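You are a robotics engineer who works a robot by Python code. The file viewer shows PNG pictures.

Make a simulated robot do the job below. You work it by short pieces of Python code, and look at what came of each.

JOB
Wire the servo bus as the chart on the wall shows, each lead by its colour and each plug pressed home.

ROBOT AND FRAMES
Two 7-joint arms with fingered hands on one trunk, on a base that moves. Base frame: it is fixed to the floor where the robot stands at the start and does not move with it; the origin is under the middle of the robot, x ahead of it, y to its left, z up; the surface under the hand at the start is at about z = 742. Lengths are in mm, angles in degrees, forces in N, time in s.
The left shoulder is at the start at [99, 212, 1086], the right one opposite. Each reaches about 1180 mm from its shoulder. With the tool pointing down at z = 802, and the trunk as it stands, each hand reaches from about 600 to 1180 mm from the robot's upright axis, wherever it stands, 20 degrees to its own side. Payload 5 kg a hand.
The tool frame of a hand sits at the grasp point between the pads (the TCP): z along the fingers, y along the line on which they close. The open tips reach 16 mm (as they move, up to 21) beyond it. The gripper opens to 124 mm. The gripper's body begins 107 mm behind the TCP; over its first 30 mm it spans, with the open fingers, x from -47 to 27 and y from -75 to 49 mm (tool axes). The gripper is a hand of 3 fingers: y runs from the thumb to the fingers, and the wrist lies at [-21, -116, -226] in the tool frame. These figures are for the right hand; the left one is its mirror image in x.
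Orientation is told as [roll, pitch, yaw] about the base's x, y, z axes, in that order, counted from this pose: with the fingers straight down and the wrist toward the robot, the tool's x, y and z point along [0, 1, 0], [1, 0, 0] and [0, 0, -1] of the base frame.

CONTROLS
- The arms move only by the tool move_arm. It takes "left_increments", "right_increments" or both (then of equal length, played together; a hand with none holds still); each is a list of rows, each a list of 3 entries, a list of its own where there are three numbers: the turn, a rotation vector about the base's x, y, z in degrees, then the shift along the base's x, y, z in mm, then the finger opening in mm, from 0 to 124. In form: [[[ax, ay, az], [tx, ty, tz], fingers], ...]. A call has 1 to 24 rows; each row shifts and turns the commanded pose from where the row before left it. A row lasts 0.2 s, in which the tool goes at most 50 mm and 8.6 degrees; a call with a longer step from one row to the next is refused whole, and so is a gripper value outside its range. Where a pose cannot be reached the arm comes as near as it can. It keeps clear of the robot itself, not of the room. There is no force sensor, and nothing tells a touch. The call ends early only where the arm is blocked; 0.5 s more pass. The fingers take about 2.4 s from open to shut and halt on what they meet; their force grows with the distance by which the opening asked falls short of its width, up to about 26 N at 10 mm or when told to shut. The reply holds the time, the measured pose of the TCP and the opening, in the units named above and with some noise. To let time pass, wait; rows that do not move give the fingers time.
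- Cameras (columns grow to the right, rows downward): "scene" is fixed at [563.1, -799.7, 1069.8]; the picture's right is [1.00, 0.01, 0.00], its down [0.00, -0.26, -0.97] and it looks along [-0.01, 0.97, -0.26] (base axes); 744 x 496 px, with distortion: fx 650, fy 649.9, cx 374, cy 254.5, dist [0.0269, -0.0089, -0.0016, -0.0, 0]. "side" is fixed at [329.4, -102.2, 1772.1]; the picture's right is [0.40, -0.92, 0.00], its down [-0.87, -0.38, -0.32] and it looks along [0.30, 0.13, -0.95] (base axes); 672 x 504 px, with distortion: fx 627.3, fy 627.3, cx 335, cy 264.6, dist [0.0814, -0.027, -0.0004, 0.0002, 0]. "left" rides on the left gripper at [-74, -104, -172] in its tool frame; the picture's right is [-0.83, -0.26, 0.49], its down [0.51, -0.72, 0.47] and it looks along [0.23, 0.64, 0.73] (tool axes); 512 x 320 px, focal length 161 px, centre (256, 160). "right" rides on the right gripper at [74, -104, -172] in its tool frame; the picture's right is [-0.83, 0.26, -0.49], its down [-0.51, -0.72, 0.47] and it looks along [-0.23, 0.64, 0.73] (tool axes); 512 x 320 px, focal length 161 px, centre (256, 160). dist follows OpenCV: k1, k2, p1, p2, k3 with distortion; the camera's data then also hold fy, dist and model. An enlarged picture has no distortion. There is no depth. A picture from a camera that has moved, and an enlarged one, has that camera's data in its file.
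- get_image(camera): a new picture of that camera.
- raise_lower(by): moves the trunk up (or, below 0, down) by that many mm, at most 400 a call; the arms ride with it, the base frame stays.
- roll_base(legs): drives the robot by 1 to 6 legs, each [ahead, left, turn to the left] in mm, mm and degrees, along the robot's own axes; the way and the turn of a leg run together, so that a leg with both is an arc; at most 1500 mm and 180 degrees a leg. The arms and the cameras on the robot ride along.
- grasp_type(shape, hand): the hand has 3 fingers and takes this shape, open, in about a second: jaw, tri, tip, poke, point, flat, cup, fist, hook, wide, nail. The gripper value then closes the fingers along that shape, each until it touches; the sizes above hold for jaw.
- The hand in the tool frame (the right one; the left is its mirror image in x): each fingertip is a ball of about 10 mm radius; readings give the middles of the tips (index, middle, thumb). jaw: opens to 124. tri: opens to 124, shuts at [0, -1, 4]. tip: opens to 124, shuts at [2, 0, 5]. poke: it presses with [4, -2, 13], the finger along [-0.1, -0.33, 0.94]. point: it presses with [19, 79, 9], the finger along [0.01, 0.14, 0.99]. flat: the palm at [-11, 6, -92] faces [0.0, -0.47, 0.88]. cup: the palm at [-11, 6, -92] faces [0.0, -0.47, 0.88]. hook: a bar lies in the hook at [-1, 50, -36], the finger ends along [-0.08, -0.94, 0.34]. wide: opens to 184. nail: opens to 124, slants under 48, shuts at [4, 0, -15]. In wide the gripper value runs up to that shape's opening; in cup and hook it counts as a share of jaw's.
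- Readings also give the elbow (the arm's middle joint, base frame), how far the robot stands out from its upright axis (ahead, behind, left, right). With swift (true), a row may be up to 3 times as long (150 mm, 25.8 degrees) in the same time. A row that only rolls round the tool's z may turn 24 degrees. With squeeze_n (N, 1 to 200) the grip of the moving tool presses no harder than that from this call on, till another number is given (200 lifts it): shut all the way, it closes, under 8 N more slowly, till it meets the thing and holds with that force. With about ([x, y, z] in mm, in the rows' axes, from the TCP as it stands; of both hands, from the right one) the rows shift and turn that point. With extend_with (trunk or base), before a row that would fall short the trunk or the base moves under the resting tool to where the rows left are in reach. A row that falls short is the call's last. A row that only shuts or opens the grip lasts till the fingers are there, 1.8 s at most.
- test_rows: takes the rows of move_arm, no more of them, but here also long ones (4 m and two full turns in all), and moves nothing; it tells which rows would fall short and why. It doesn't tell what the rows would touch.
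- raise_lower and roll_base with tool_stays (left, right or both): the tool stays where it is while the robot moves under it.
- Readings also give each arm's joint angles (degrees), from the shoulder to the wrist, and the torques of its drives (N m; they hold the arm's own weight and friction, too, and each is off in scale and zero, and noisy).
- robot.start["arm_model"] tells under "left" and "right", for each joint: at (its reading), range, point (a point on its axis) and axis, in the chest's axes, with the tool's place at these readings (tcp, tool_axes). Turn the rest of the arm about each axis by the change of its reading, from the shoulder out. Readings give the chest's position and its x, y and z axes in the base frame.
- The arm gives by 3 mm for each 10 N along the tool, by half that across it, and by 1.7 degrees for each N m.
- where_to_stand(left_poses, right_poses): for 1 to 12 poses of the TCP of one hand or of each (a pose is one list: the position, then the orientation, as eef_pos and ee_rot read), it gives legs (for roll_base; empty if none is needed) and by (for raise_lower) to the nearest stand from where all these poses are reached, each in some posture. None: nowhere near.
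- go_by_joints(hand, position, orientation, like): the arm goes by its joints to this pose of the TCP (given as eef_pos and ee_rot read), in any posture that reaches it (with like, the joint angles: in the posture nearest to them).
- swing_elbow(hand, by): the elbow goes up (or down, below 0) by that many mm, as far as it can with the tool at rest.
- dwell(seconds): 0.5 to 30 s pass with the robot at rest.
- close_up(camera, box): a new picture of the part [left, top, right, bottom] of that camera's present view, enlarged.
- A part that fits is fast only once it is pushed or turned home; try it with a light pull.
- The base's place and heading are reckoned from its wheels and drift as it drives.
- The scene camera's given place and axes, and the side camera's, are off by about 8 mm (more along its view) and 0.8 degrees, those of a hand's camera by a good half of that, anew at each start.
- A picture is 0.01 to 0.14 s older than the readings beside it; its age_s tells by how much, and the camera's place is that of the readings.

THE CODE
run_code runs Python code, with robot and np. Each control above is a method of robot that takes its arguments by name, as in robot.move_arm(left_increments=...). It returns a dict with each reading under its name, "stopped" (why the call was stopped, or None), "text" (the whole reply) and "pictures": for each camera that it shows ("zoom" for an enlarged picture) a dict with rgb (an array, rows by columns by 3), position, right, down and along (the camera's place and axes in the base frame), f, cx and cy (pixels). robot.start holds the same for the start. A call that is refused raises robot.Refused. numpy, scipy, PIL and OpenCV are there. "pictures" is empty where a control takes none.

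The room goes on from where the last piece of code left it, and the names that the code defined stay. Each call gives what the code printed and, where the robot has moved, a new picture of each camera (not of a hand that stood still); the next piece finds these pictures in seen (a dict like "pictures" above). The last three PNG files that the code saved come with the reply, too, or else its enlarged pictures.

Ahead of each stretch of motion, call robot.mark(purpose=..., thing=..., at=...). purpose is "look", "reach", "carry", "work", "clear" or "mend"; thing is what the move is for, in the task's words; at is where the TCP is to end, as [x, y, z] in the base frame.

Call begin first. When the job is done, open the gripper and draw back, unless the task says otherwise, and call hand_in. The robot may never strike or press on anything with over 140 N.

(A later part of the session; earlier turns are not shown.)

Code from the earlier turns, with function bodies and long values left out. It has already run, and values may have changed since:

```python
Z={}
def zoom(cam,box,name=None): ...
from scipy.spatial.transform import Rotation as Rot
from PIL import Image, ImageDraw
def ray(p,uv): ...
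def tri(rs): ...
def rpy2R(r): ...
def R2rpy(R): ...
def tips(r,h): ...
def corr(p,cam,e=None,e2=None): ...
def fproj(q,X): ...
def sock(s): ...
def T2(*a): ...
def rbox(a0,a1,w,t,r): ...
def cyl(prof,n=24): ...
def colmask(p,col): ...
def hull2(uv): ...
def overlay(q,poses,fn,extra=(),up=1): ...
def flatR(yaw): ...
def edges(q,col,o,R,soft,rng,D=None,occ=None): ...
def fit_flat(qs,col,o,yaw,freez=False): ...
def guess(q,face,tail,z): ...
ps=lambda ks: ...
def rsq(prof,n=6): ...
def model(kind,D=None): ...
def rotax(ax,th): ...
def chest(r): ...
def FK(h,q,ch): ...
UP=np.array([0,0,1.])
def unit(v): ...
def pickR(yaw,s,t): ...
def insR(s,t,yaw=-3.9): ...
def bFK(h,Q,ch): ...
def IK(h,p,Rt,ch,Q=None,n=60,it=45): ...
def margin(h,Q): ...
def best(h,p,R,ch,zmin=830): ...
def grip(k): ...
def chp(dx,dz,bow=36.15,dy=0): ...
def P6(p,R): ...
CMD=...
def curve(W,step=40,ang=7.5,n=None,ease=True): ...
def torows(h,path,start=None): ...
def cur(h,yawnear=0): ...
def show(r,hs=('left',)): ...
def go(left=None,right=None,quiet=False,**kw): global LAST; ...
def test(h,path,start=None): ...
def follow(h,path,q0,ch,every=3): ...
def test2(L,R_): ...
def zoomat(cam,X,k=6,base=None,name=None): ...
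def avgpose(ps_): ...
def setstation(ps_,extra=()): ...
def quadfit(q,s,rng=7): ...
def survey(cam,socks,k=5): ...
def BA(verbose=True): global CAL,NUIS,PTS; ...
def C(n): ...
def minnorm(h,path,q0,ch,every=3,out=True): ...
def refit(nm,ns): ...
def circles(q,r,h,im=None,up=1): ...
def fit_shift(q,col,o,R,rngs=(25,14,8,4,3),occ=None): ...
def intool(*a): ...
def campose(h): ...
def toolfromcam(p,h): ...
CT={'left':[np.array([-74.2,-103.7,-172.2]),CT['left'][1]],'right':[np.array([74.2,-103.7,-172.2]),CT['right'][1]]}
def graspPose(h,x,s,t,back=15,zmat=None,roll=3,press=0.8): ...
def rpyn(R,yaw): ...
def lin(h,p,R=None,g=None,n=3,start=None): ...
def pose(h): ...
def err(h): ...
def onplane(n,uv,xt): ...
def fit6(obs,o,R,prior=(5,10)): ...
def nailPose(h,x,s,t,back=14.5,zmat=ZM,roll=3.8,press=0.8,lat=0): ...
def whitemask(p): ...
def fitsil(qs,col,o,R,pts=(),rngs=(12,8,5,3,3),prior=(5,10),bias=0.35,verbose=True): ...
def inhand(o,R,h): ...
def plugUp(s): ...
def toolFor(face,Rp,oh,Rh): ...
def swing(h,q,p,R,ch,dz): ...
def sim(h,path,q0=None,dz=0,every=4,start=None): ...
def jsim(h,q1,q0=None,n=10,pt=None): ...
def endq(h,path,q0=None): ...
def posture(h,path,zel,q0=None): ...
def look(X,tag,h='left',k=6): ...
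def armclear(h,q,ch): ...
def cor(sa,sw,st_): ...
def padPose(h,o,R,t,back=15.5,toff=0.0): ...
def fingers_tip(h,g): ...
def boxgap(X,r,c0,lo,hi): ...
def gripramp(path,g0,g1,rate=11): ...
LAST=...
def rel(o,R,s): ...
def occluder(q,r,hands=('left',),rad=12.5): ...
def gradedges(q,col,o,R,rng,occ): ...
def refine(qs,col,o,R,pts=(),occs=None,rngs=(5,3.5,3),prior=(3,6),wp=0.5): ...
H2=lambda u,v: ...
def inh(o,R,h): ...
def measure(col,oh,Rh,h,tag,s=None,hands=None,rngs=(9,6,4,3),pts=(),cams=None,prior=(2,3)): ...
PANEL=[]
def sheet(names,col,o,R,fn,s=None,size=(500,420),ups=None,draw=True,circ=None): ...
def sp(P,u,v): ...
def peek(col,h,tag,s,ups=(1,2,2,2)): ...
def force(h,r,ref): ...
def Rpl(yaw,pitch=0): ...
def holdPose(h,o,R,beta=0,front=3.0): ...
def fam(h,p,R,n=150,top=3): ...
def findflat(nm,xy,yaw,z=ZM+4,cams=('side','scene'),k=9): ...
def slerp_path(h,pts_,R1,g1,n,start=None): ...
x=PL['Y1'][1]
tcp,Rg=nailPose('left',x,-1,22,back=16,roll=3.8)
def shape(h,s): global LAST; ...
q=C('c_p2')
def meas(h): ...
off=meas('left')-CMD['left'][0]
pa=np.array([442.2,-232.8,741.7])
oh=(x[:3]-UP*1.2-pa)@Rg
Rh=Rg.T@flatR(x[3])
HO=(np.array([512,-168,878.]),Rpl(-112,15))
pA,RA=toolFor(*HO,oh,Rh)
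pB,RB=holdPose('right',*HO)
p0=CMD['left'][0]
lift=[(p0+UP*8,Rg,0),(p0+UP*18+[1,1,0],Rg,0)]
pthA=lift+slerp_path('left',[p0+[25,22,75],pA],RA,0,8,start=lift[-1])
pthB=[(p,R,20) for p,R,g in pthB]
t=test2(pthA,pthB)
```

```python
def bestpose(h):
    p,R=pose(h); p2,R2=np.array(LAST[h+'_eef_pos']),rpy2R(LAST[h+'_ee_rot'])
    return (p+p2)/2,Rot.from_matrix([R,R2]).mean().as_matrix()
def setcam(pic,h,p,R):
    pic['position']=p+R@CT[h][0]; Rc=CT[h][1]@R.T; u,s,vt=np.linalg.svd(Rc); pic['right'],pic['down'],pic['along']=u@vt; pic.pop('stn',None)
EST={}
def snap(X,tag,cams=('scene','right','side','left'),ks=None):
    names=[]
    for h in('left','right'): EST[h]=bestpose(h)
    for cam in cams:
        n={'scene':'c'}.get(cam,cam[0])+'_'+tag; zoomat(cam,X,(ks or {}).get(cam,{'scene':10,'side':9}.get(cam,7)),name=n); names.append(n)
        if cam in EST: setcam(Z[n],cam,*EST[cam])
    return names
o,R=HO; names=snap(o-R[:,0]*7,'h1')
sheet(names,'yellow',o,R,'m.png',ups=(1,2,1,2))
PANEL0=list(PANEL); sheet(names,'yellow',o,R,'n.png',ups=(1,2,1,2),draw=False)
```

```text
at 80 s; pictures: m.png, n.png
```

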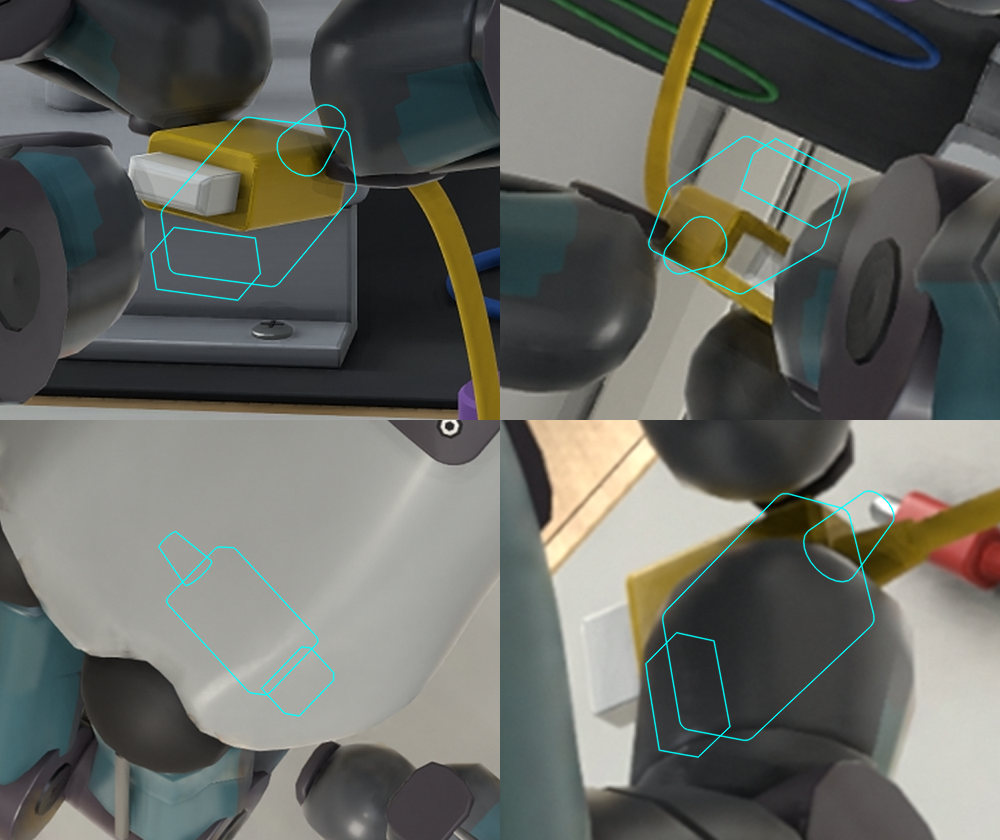

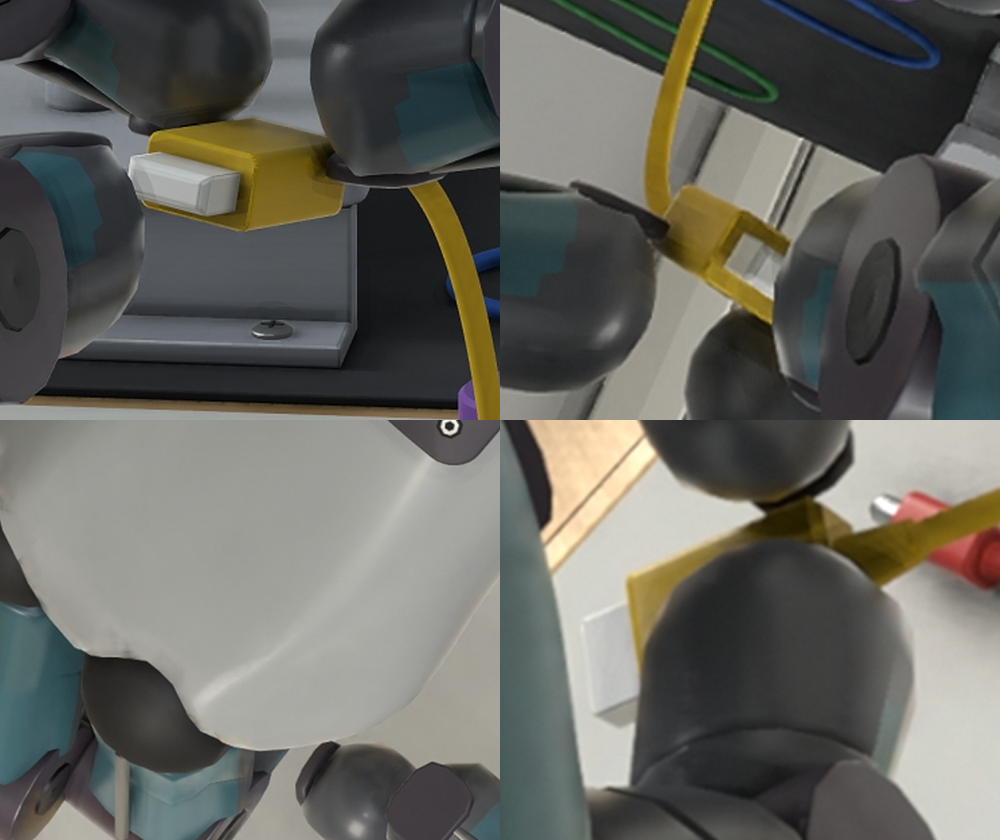

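```python
P=[sp(cor(1,1,1),252,156),sp(cor(1,1,-1),245,229),sp(cor(1,-1,1),150,134),sp(cor(-1,1,-1),343,209),sp(cor(-1,-1,1),257,120),
sp(cor(1,-1,1),628,575),sp((5.6,-4.4,2),583,617),sp((5.6,4.4,2),594,712),sp((-27.3,0,0),915,535),sp(cor(1,1,-1),738,208),sp(cor(1,1,1),702,277),sp(cor(-1,1,-1),686,186)]
o,R,res=fit6(P,HO[0]+UP*7,Rpl(-112,-10),(10,20)); print(o,Rot.from_matrix(R).as_euler('xyz',degrees=True),res); inhand(o,R,'left')
def handpts(h,sh):
    """fingertip middles in the base frame from the best pose"""
    p,Rr=EST[h]; return p+np.array(LAST[h+'_fingertips'])@Rr.T
pa_,Ra_=EST['left']; T=np.array(LAST['left_fingertips'])
nails=pa_+np.array([T[0]+[0,-7.3,10.3],T[2]+[0,7.7,11.5]])@Ra_.T; print('nails in plug',(nails-o)@R); print('A tips',(handpts('left',0)-o)@R)
print('nominal: nails',(nails-HO[0])@HO[1],'face',(o-HO[0])@HO[1],'tip',(o+6.3*R[:,0]-HO[0])@HO[1],'B tips',(handpts('right',0)-HO[0])@HO[1])
sheet(names,'yellow',o,R,'m.png',ups=(1,2,1,2),circ=('left','right'))
zoom('scene',[255,200,385,330],'c_w'); zoom('right',[195,165,300,265],'r_w')
```

```text
[ 510.14 -167.63  885.12] [  -2.56   -9.   -117.6 ] [ 1.5   0.75  0.39 -2.    4.55  1.55  1.86  0.16 -1.28  0.18 -3.98 -5.08 -3.11 -4.03 -5.11 -7.22 -3.09 -1.68  2.96 -2.7   3.1  -5.22 -1.69 -5.42]
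in hand: face [13.55  0.45 -4.9 ] axis [ 0.99  0.12 -0.03] w [ 0.12 -0.99 -0.  ] t_eff -1.7
nails in plug [[-19.46  -7.28  -0.47]
 [-18.3    5.65  -0.35]]
A tips [[-18.28 -14.41   9.88]
 [ -0.87   4.72  58.88]
 [-18.9   13.43  11.08]]
nominal: nails [[-19.81  -7.25  -1.24]
 [-17.36   5.5   -0.86]] face [-1.5  -1.86  6.97] tip [ 4.23 -2.47  9.52] B tips [[ 29.94   0.28 -21.85]
 [ 91.26 -15.03   1.61]
 [ 30.6   -1.89  19.06]]
at 80 s; pictures: m.png
```

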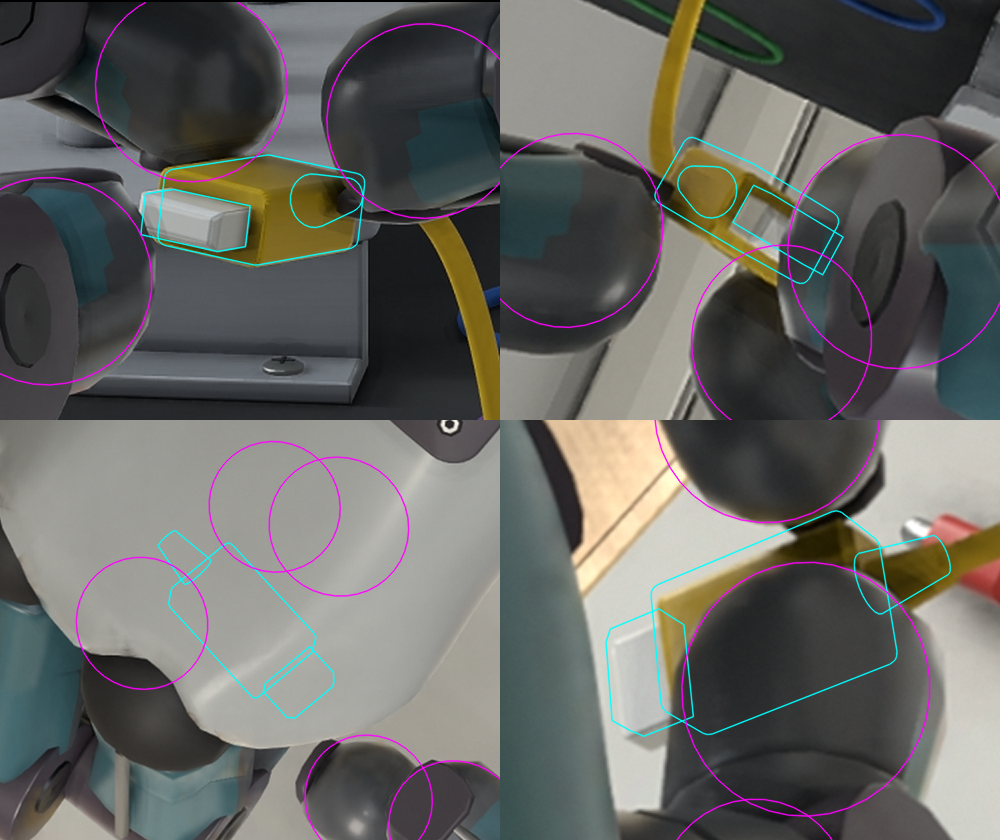

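```python
piv=nails.mean(0); dR=Rot.from_rotvec(R[:,1]*np.radians(22)).as_matrix(); oS,RS=piv+dR@(o-piv),dR@R; print(oS,Rot.from_matrix(RS).as_euler('xyz',degrees=True))
pB,RB=holdPose('right',oS,RS,front=3.8); offB=EST['right'][0]-CMD['right'][0]; print(offB)
def Bat(da,dt,g): return (pB+RS[:,0]*da+RS[:,2]*dt-offB*0.5,RB,g)
robot.mark(purpose='reach',thing='yellow lead, second plug (steady its front)',at=pB.round(0).tolist())
pth=lin('right',*Bat(13,3.5,20),n=3)+[Bat(12,0,16),Bat(11.5,-2.5,13)]
go(right=pth)
names=snap(oS-RS[:,0]*4,'h2',cams=('scene','right','left'),ks={'scene':7,'right':6,'left':5}); sheet(names,'yellow',oS,RS,'m.png',ups=(1,2,2),circ=('right',))
print('B tips',(handpts('right',0)-oS)@RS)
```

```text
[ 509.91 -167.4   877.92] [  -2.59   12.98 -118.58]
[ 0.16  2.33 -1.  ]
right t 81.5 [ 504.2 -177.6  871.8] [-167.7, 76.8, 73.9] err [ 0.97  0.27 -0.99] [ 0.05  0.27 -0.08] w 17.2 [[2.3, 14.1, 4.3], [-13.0, -4.5, -59.9], [0.3, -12.9, 2.2]]
   q [6.5, 23.3, 13.6, 130.0, 82.6, -71.5, 126.3] elbow [-54.7, -409.0, 813.3] tq [5.87, 12.87, 5.66, 16.33, 0.86, 0.51, -0.06]
B tips [[  8.36   2.21 -17.22]
 [ 72.49 -13.24   1.5 ]
 [ 10.42   0.29   9.79]]
at 81 s; pictures: scene, right, side, m.png
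```

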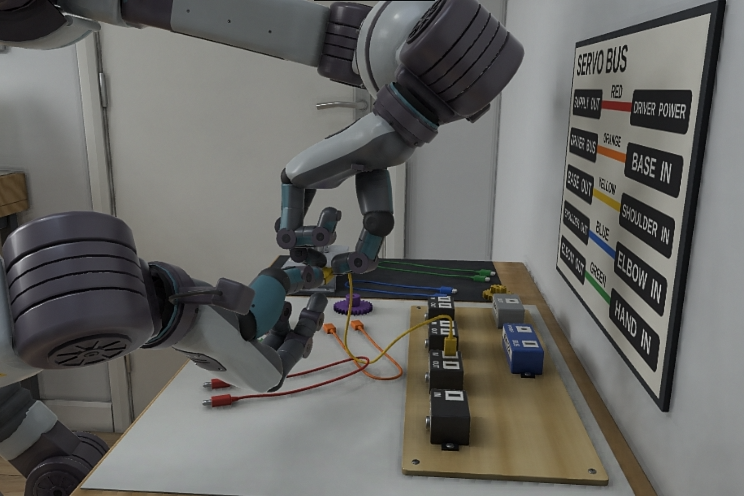

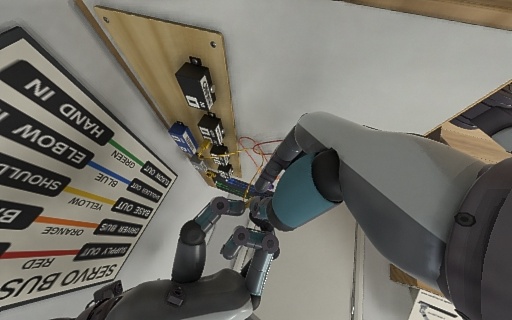

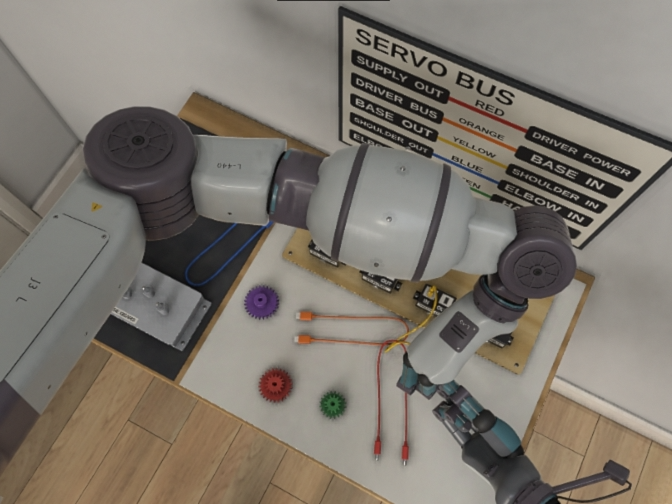

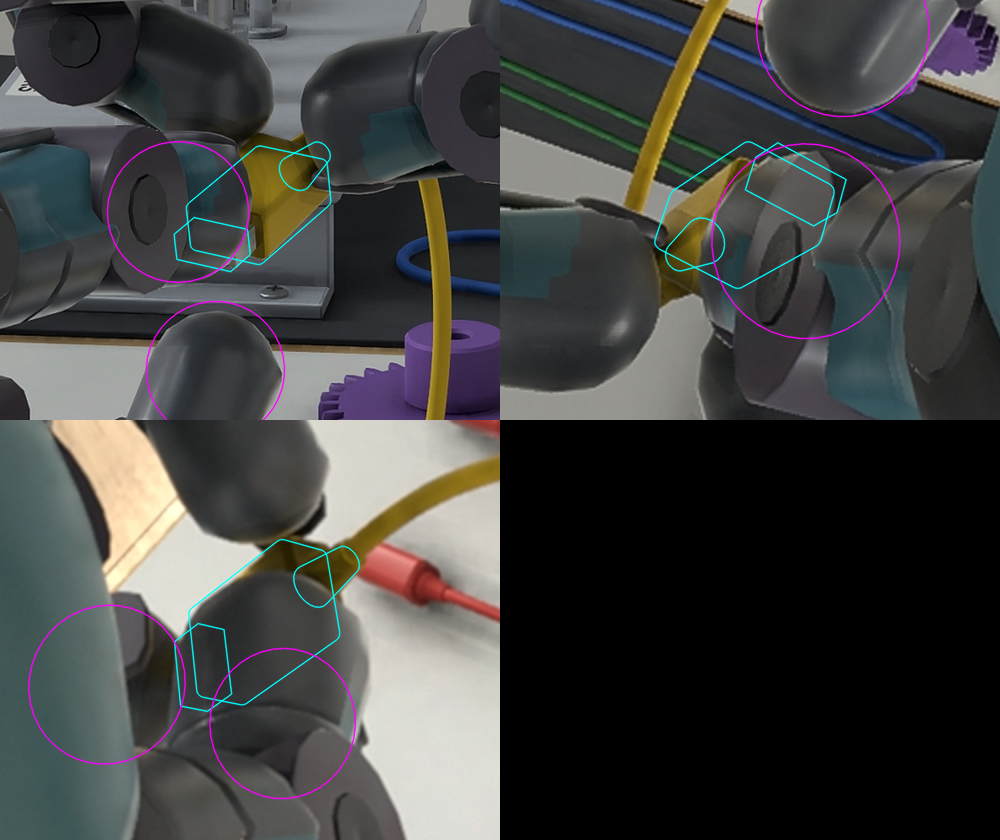

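```python
names=snap(oS-RS[:,0]*4,'h3',cams=('scene','right'),ks={'scene':7,'right':6}); sheet(names,'yellow',oS,RS,'m.png',ups=(1,2),circ=('right',),size=(500,480))
```

```text
at 81 s; pictures: m.png
```

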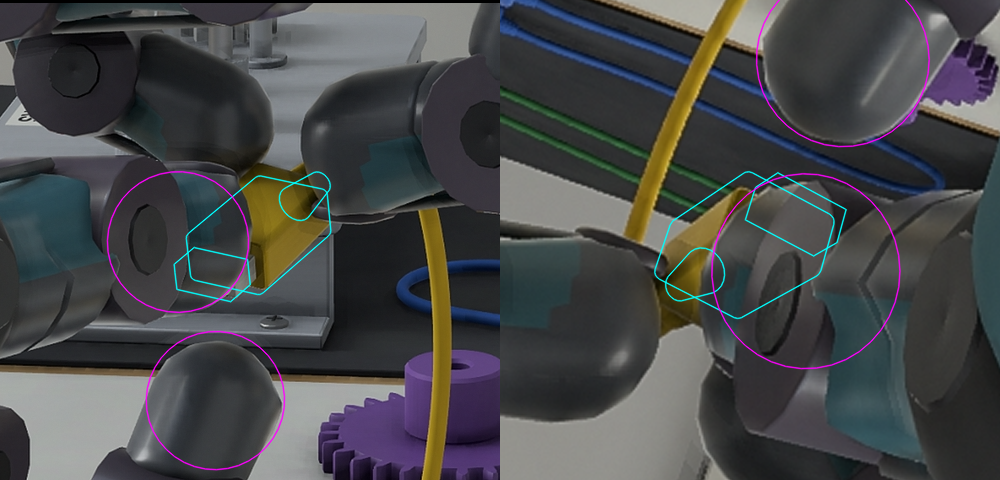

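```python
offB=EST['right'][0]-CMD['right'][0]; print(offB, offB@RS)
def Bat(da,dt,g): return (pB+RS[:,0]*da+RS[:,2]*dt-offB*0.8,RB,g)
go(right=[Bat(10,-2,18),Bat(5,-1.5,18),Bat(1.5,-1,18),Bat(0,0,18)])
names=snap(oS-RS[:,0]*4,'h4',cams=('scene','right','left','side'),ks={'scene':7,'right':6,'left':5,'side':6}); sheet(names,'yellow',oS,RS,'m.png',ups=(1,2,2,1),circ=('right',))
print('B tips',(handpts('right',0)-oS)@RS)
```

```text
[ 0.94  0.36 -0.73] [-0.59  0.69 -0.85]
right t 82.8 [ 508.2 -167.1  875.5] [-167.9, 76.9, 73.6] err [ 0.44  0.61 -2.39] [-0.06  0.25 -0.19] w 19.7 [[1.6, 18.1, 5.3], [-12.9, -4.1, -57.1], [-0.2, -19.2, 2.7]]
   q [7.4, 23.2, 12.5, 130.6, 81.4, -71.3, 127.7] elbow [-45.2, -407.6, 808.6] tq [5.11, 12.75, 6.18, 16.8, 1.08, 0.68, -0.19]
B tips [[ -3.42  -0.1  -19.49]
 [ 58.89 -14.74   2.87]
 [ -0.9   -1.81  17.82]]
at 83 s; pictures: scene, right, left, side, m.png
```

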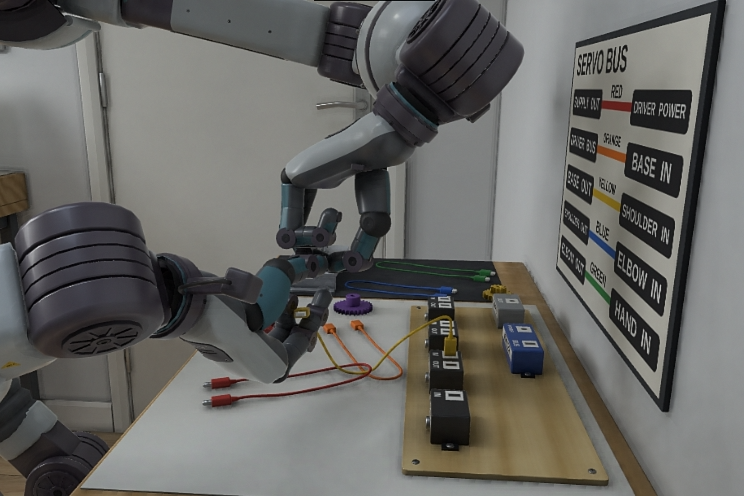

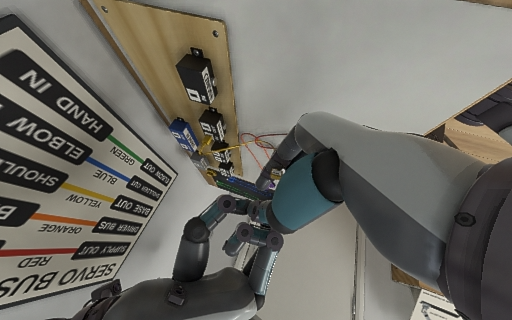

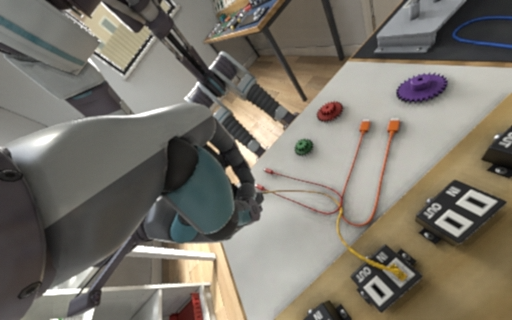

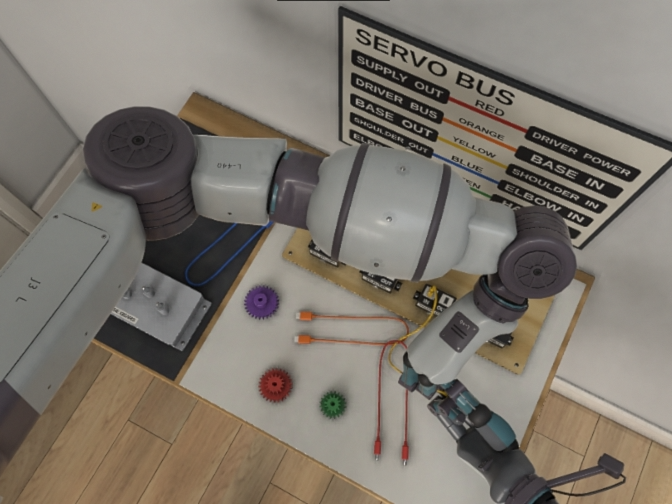

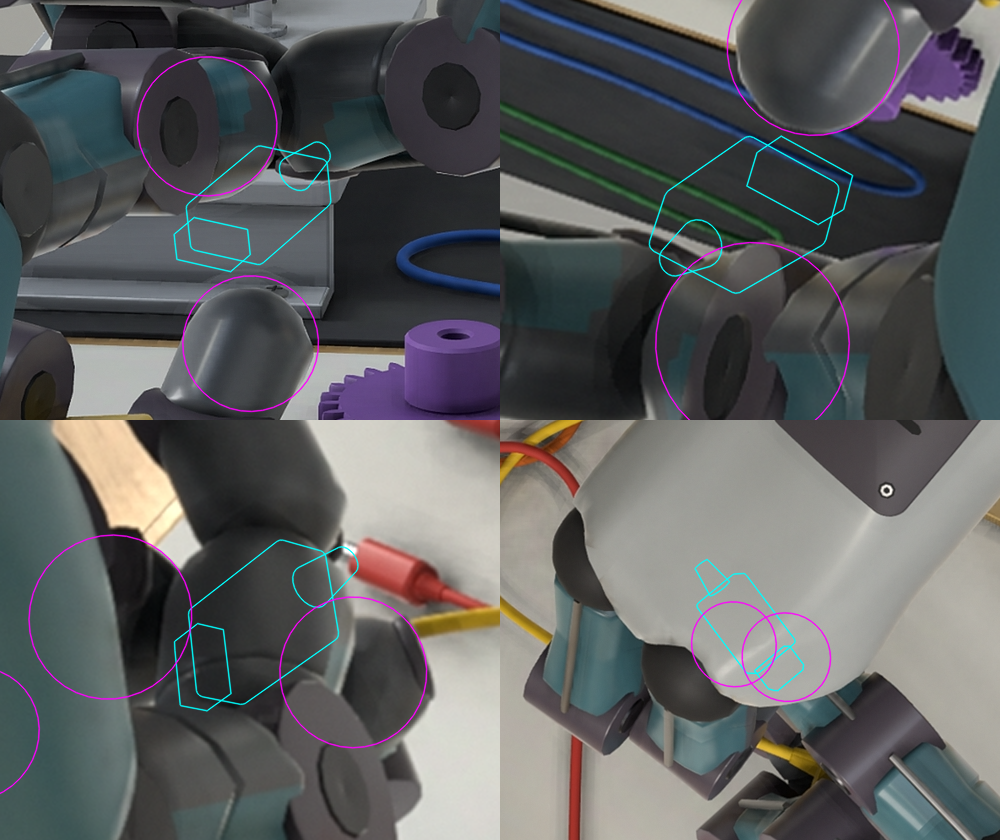

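```python
zoom('scene',[255,265,365,355],'c_f'); zoom('side',[395,365,485,435],'s_f'); zoom('right',[225,120,315,200],'r_f')
```

```text
at 83 s; pictures: 355_zoom.png, 356_zoom.png, 357_zoom.png
```

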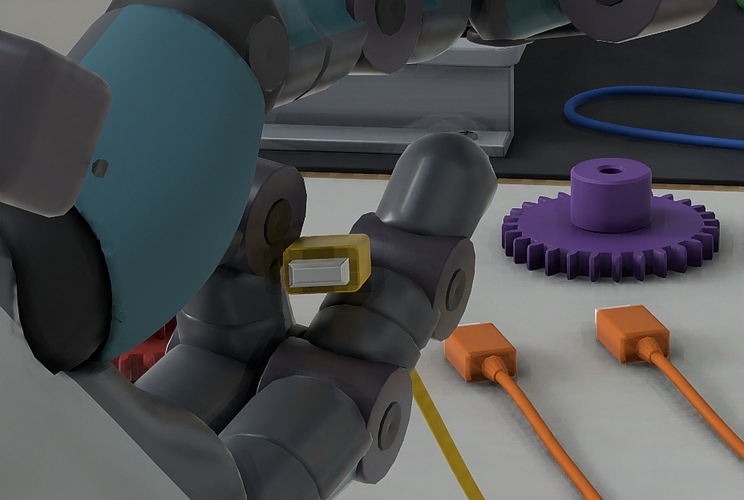

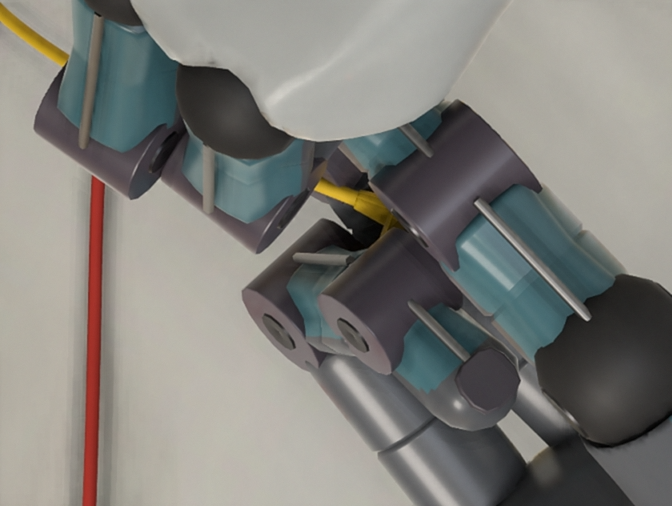

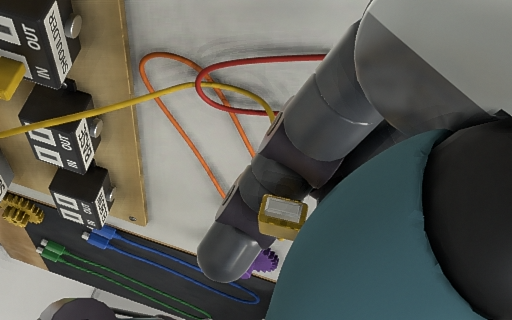

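```python
CMD['left'][2]=0
W=[cur('left',-200),[530,-120,925,5,0,-175,10],[560,-20,935,-5,0,-80,22],[570,30,920,-15,0,0,22]]
pthA=curve(W,step=35,ang=8.3); print(len(pthA)); sim('left',pthA,every=9)
pb,Rb_,_=CMD['right']; Rd=Rot.from_rotvec(Rb_[:,0]*np.radians(-65)).as_matrix()@Rb_; print(Rd[:,2],R2rpy(Rd))
pthB=[(pb+[-2,-4,-6],Rb_,24),(pb+[-5,-10,-16],Rb_,30)]; pthB+=slerp_path('right',[[490,-200,815],[478,-222,790]],Rd,30,11,start=pthB[-1]); sim('right',pthB)
t=test2(pthA,pthB); print(t)
```

```text
26
0 [ 518. -149.  889.] [ 106.    9.  -90.   90.  117.  -99. -114.] elb [ 541.  251. 1130.] wr [ 641. -180. 1110.] (233, 123)
9 [549. -61. 933.] [109.  33. -88. 109. 111. -66. -55.] elb [ 489.  442. 1165.] wr [ 632.   23. 1159.] (280, 146)
18 [565.   1. 933.] [112.  49. -94. 127.  69. -49.  35.] elb [ 413.  549. 1194.] wr [ 535.  125. 1153.] (284, 249)
25 [570.  30. 920.] [103.  49. -90. 137.  38. -76.  98.] elb [ 403.  549. 1144.] wr [ 454.  109. 1132.] (251, 324)
worst (table, wall, joint) [233. 123.   7.]
[ 0.26  0.56 -0.79] [  -3.21   37.95 -119.97]
turn 65.0
0 [ 506. -172.  872.] [  7.  23.  13. 130.  82. -71. 126.] elb [ -50. -407.  811.] wr [ 374. -380.  935.] (83, 376)
4 [ 498. -186.  840.] [  8.  30.  10. 133.  71. -78. 137.] elb [ -29. -459.  833.] wr [ 382. -370.  972.] (105, 369)
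8 [ 489. -203.  811.] [ 19.  40.  -2. 136.  57. -95. 154.] elb [  51. -517.  861.] wr [ 413. -319. 1024.] (121, 341)
12 [ 478. -222.  790.] [  32.   42.  -17.  135.   50. -115.  163.] elb [ 134. -526.  874.] wr [ 447. -259. 1040.] (113, 312)
worst (table, wall, joint) [ 81. 312.   0.]
every row is in reach
left fingertips at the last pose, as now bent (base frame): [[576.0, 27.0, 936.0], [565.0, 60.0, 979.0], [560.0, 32.0, 938.0]]
right fingertips at the last pose, as now bent (base frame): [[475.0, -232.0, 773.0], [454.0, -245.0, 836.0], [487.0, -207.0, 798.0]]
at 83 s; pictures: scene, side
```

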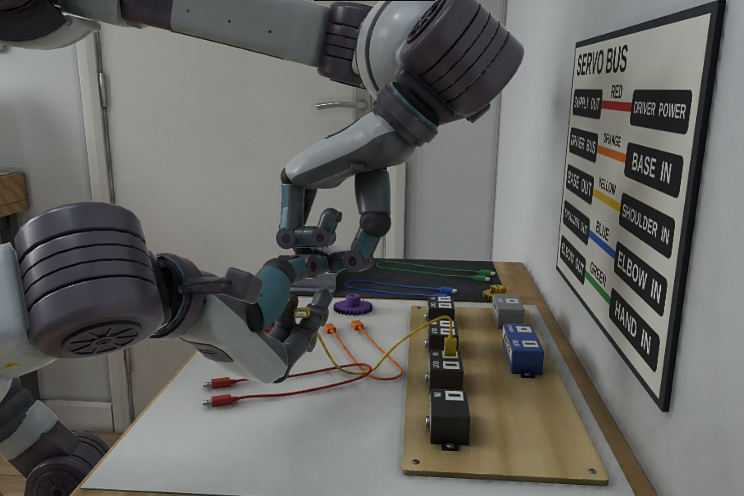

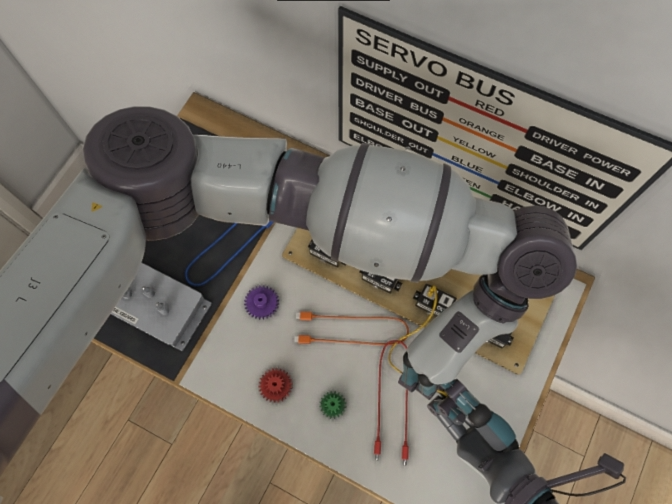

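```python
import inspect, time
from PIL import Image
for c in ['scene','side']:
    r=robot.get_image(camera=c)
    p=r['pictures'][c]
    Image.fromarray(p['rgb']).resize((p['rgb'].shape[1]*2,p['rgb'].shape[0]*2),Image.LANCZOS).save(f'/tmp/full_{c}.png')
```

```text
at 83 s; pictures: full_scene.png, full_side.png
```

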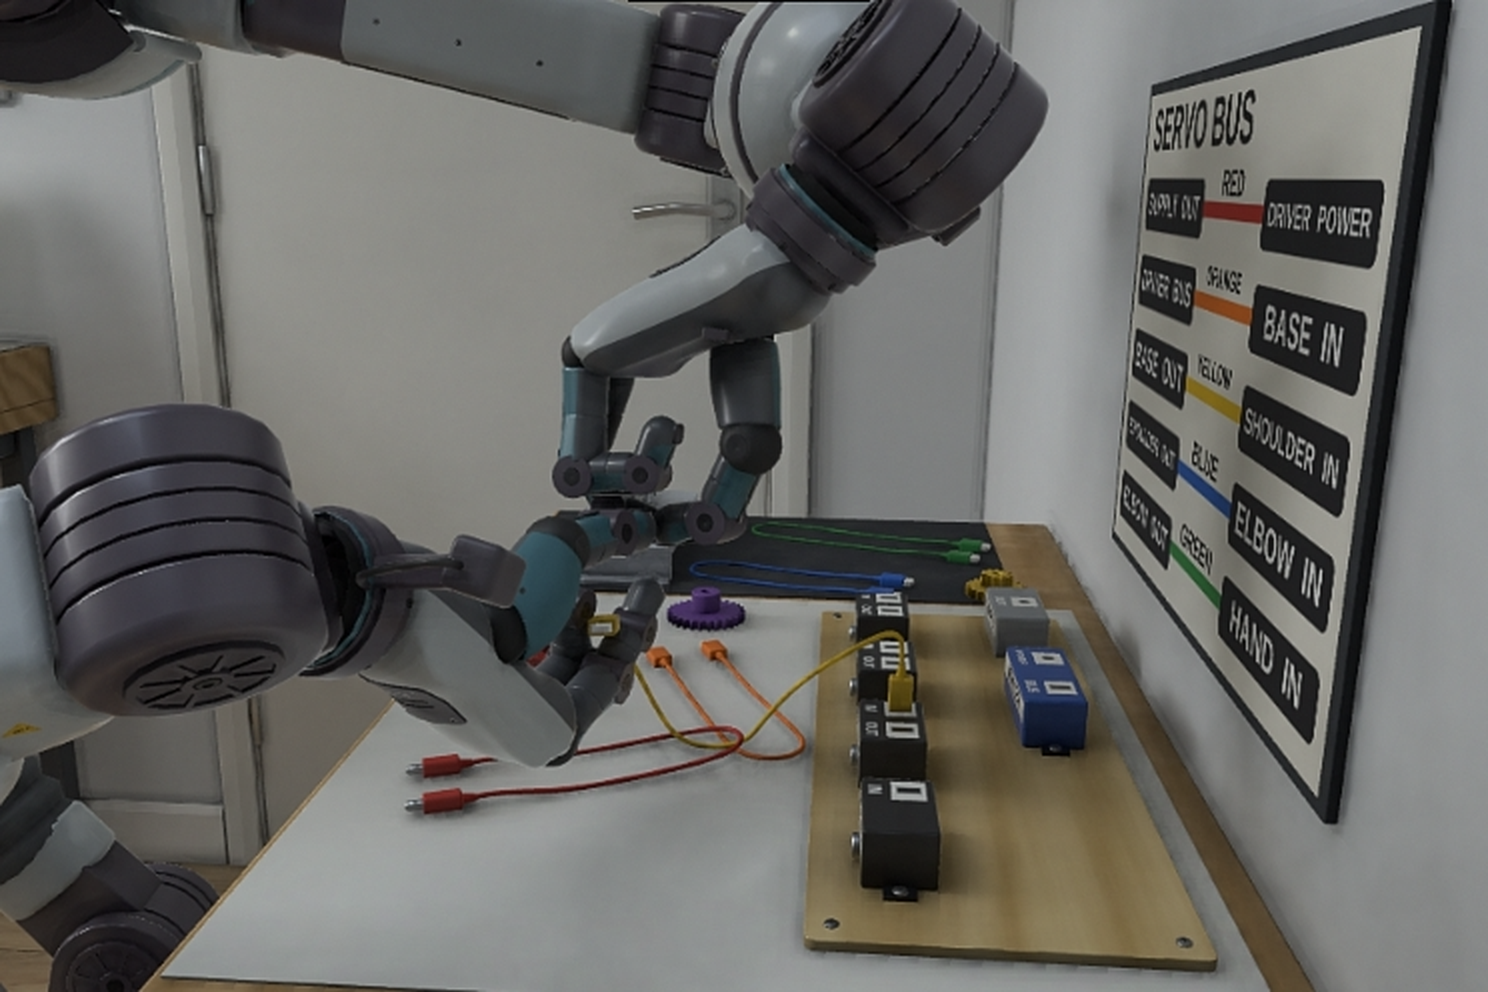

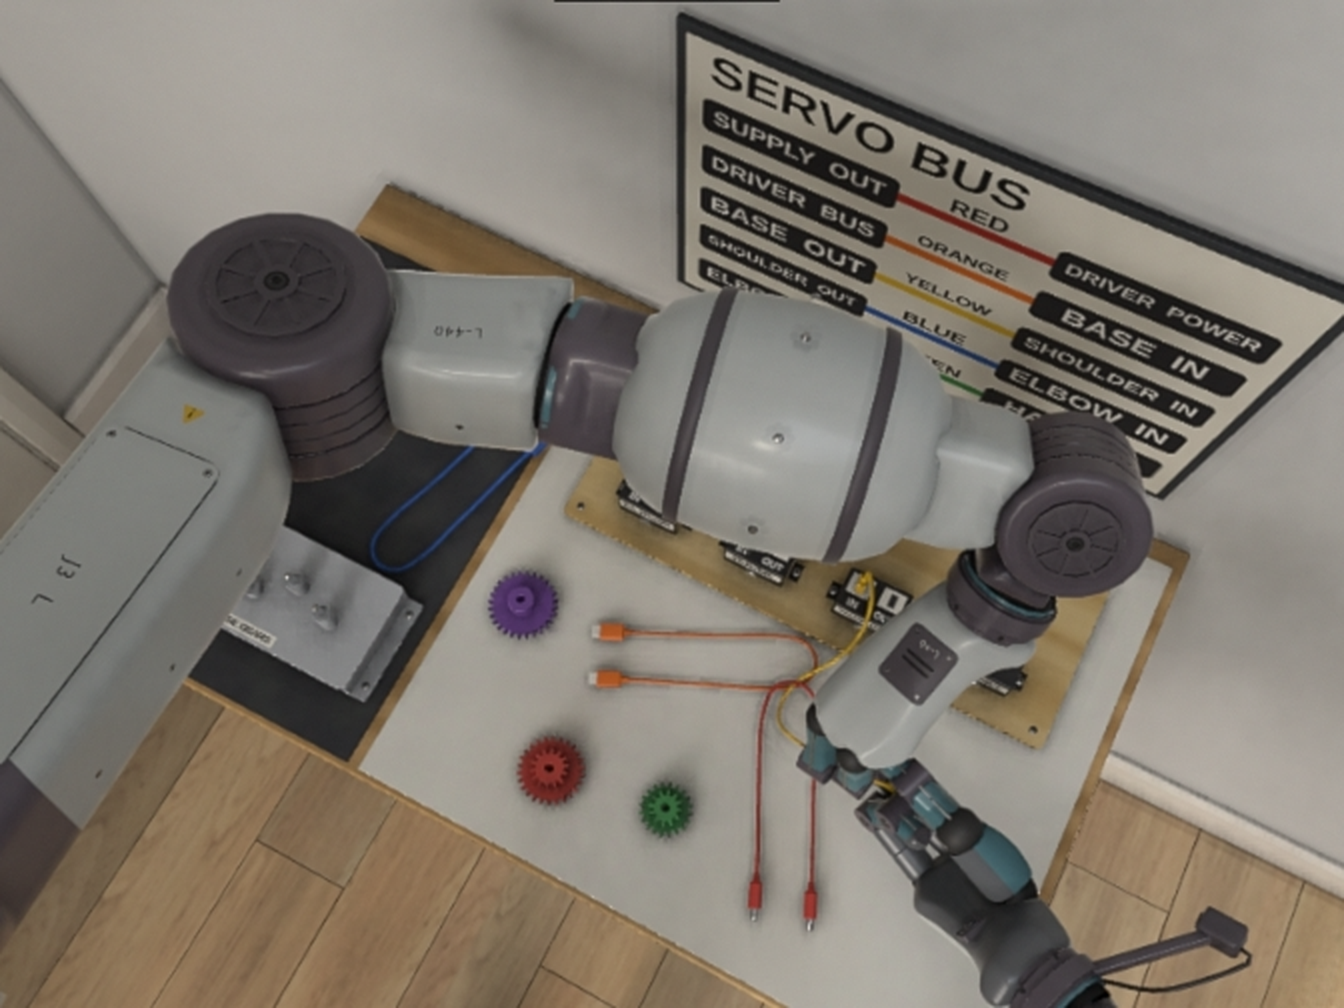

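```python
robot.mark(purpose='mend',thing='yellow lead, loose plug',at=[478,-222,790])
r=go(left=pthA,right=pthB)
```

```text
left t 88.7 [570.3  25.1 925.1] [-13.9, -0.3, -11.7] err [0.93 0.47 1.51] [-0.5  -0.2  -0.08] w 21.4 [[-5.1, 21.7, -13.7], [13.3, -4.0, -57.2], [-2.7, -21.2, -17.6]]
   q [103.6, 50.6, -88.7, 135.4, 42.4, -68.7, 84.6] elbow [392.8, 556.9, 1150.2] tq [29.24, 1.74, 17.69, 0.66, -0.88, 0.26, -0.61]
right t 88.7 [ 479.2 -222.6  790. ] [-2.7, 37.7, -120.0] err [ 1.2 -0.6  0. ] [-0.41 -0.22 -0.34] w 30.6 [[0.1, 24.0, 4.2], [-13.1, -4.7, -55.9], [0.3, -26.1, 2.7]]
   q [32.9, 44.0, -19.1, 134.8, 50.8, -113.7, 165.2] elbow [140.4, -538.4, 885.9] tq [15.31, 16.21, 9.23, 12.04, -0.33, -0.3, -0.09]
left t 89.6 [571.   30.1 921.9] [-15.3, -0.3, 0.1] err [1.  0.1 1.9] [-0.3 -0.3  0.1] w 21.4 [[-5.1, 21.7, -13.7], [13.3, -4.0, -57.2], [-2.7, -21.2, -17.6]]
   q [101.4, 49.2, -88.1, 136.9, 37.3, -76.7, 96.9] elbow [399.2, 550.4, 1136.0] tq [29.11, 1.66, 17.03, 1.33, -1.05, -0.15, -0.63]
right t 89.6 [ 479.3 -222.6  789.8] [-2.7, 37.6, -120.0] err [ 1.3 -0.6 -0.2] [-0.5  -0.17 -0.34] w 30.6 [[0.1, 24.0, 4.2], [-13.1, -4.7, -55.9], [0.3, -26.1, 2.7]]
   q [32.8, 44.0, -19.2, 134.7, 50.6, -113.5, 165.2] elbow [136.9, -534.7, 883.7] tq [15.64, 17.16, 9.12, 12.21, -0.13, -0.31, -0.09]
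at 90 s; pictures: scene, right, left, side
```

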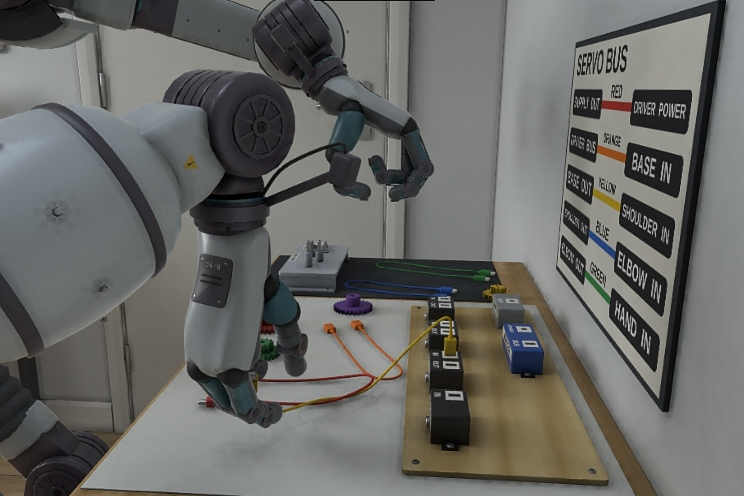

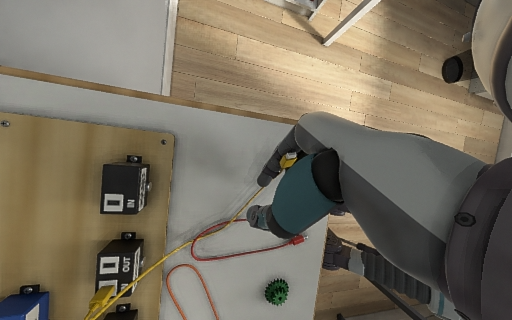

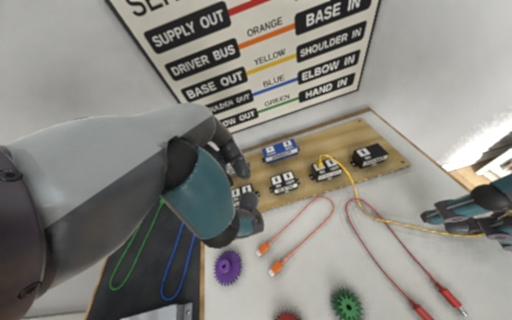

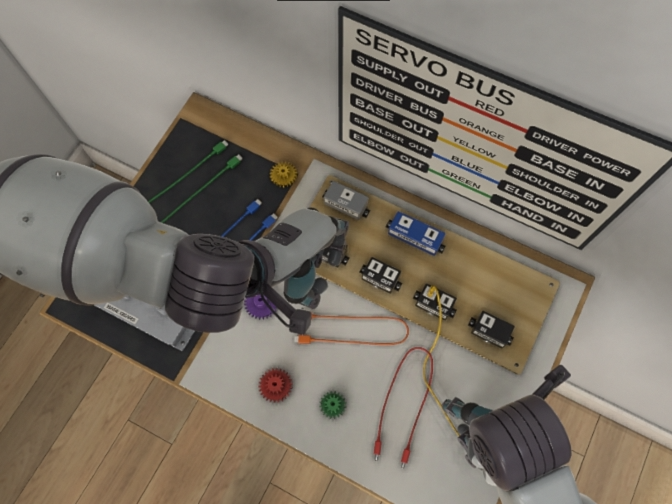

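```python
def sv(n,fn=None,up=1):
    a=Z[n]['rgb']; im=Image.fromarray(a)
    if up!=1: im=im.resize((int(a.shape[1]*up),int(a.shape[0]*up)),Image.LANCZOS)
    im.save('/tmp/'+(fn or n)+'.png')
zoom('scene',[170,330,470,450],'c_a'); 
zoom('right',[230,110,350,210],'r_a')
zoom('left',[340,160,512,300],'l_a')
sv('c_a',up=2);sv('r_a',up=2);sv('l_a',up=2)
```

```text
at 90 s; pictures: c_a.png, r_a.png, l_a.png
```

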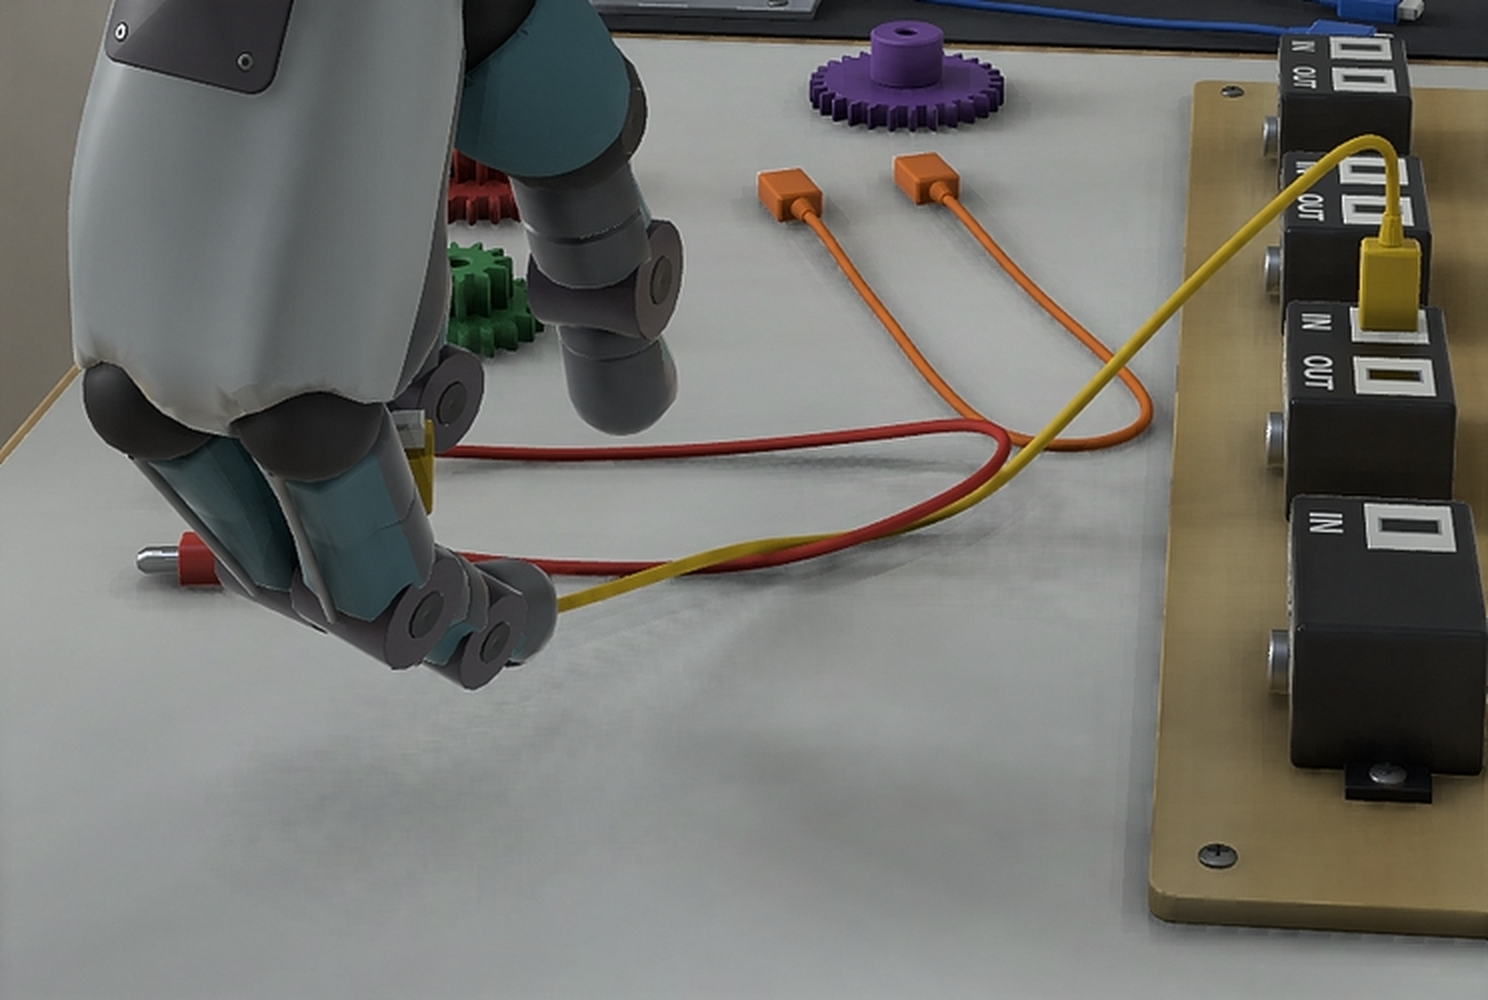

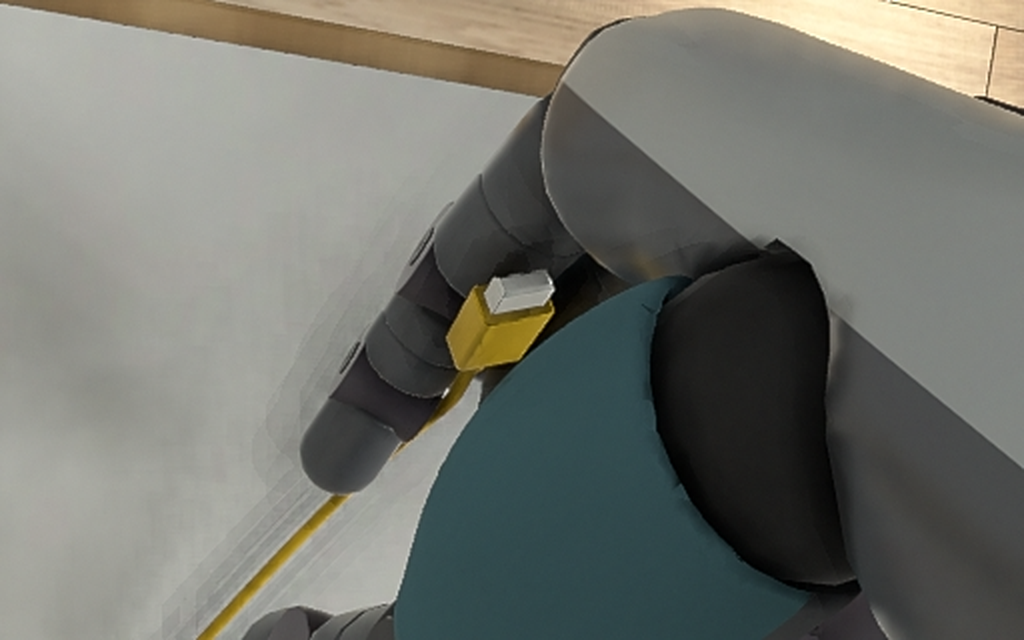

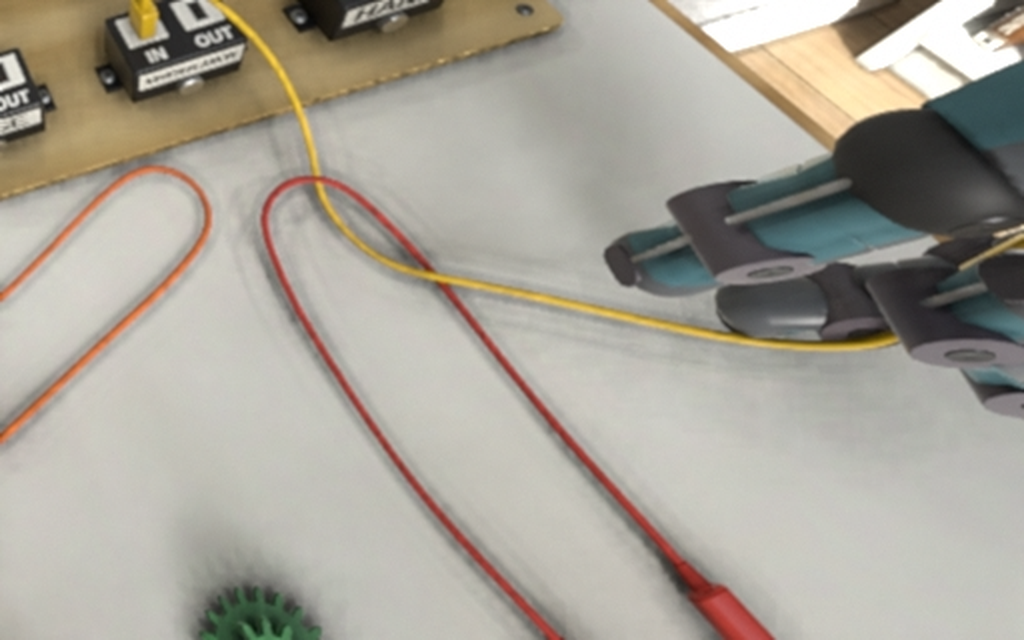

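```python
p,R,_=CMD['right']; print(R.round(2))
for nm,v in dict(idx=[9,71,4],mid=[-16,72,5],th=[0,-72,2],mcp=[0,55,-75],idxnow=[0,24,4]).items(): print(nm,(p+R@np.array(v,float)).round(0))
q=C('r_a'); c=C('c_a')
X=tri([ray(q,(520/2,292/2)),ray(c,(410/2,420/2))]) if True else None
print(X, )
X=np.array(X[0]) if isinstance(X,tuple) else X
print('tip in tool',(X-p)@R)
```

```text
[[ 0.88 -0.39  0.26]
 [-0.47 -0.68  0.56]
 [-0.04 -0.61 -0.79]]
idx [ 459. -272.  743.]
mid [ 437. -261.  742.]
th [ 507. -172.  833.]
mcp [ 437. -302.  815.]
idxnow [ 470. -236.  772.]
(array([ 460.66, -277.23,  827.24]), [0.6727661764697299, 0.6727661764696989])
tip in tool [  8.97  21.66 -64.71]
at 90 s; pictures: none, as the robot has not moved
```

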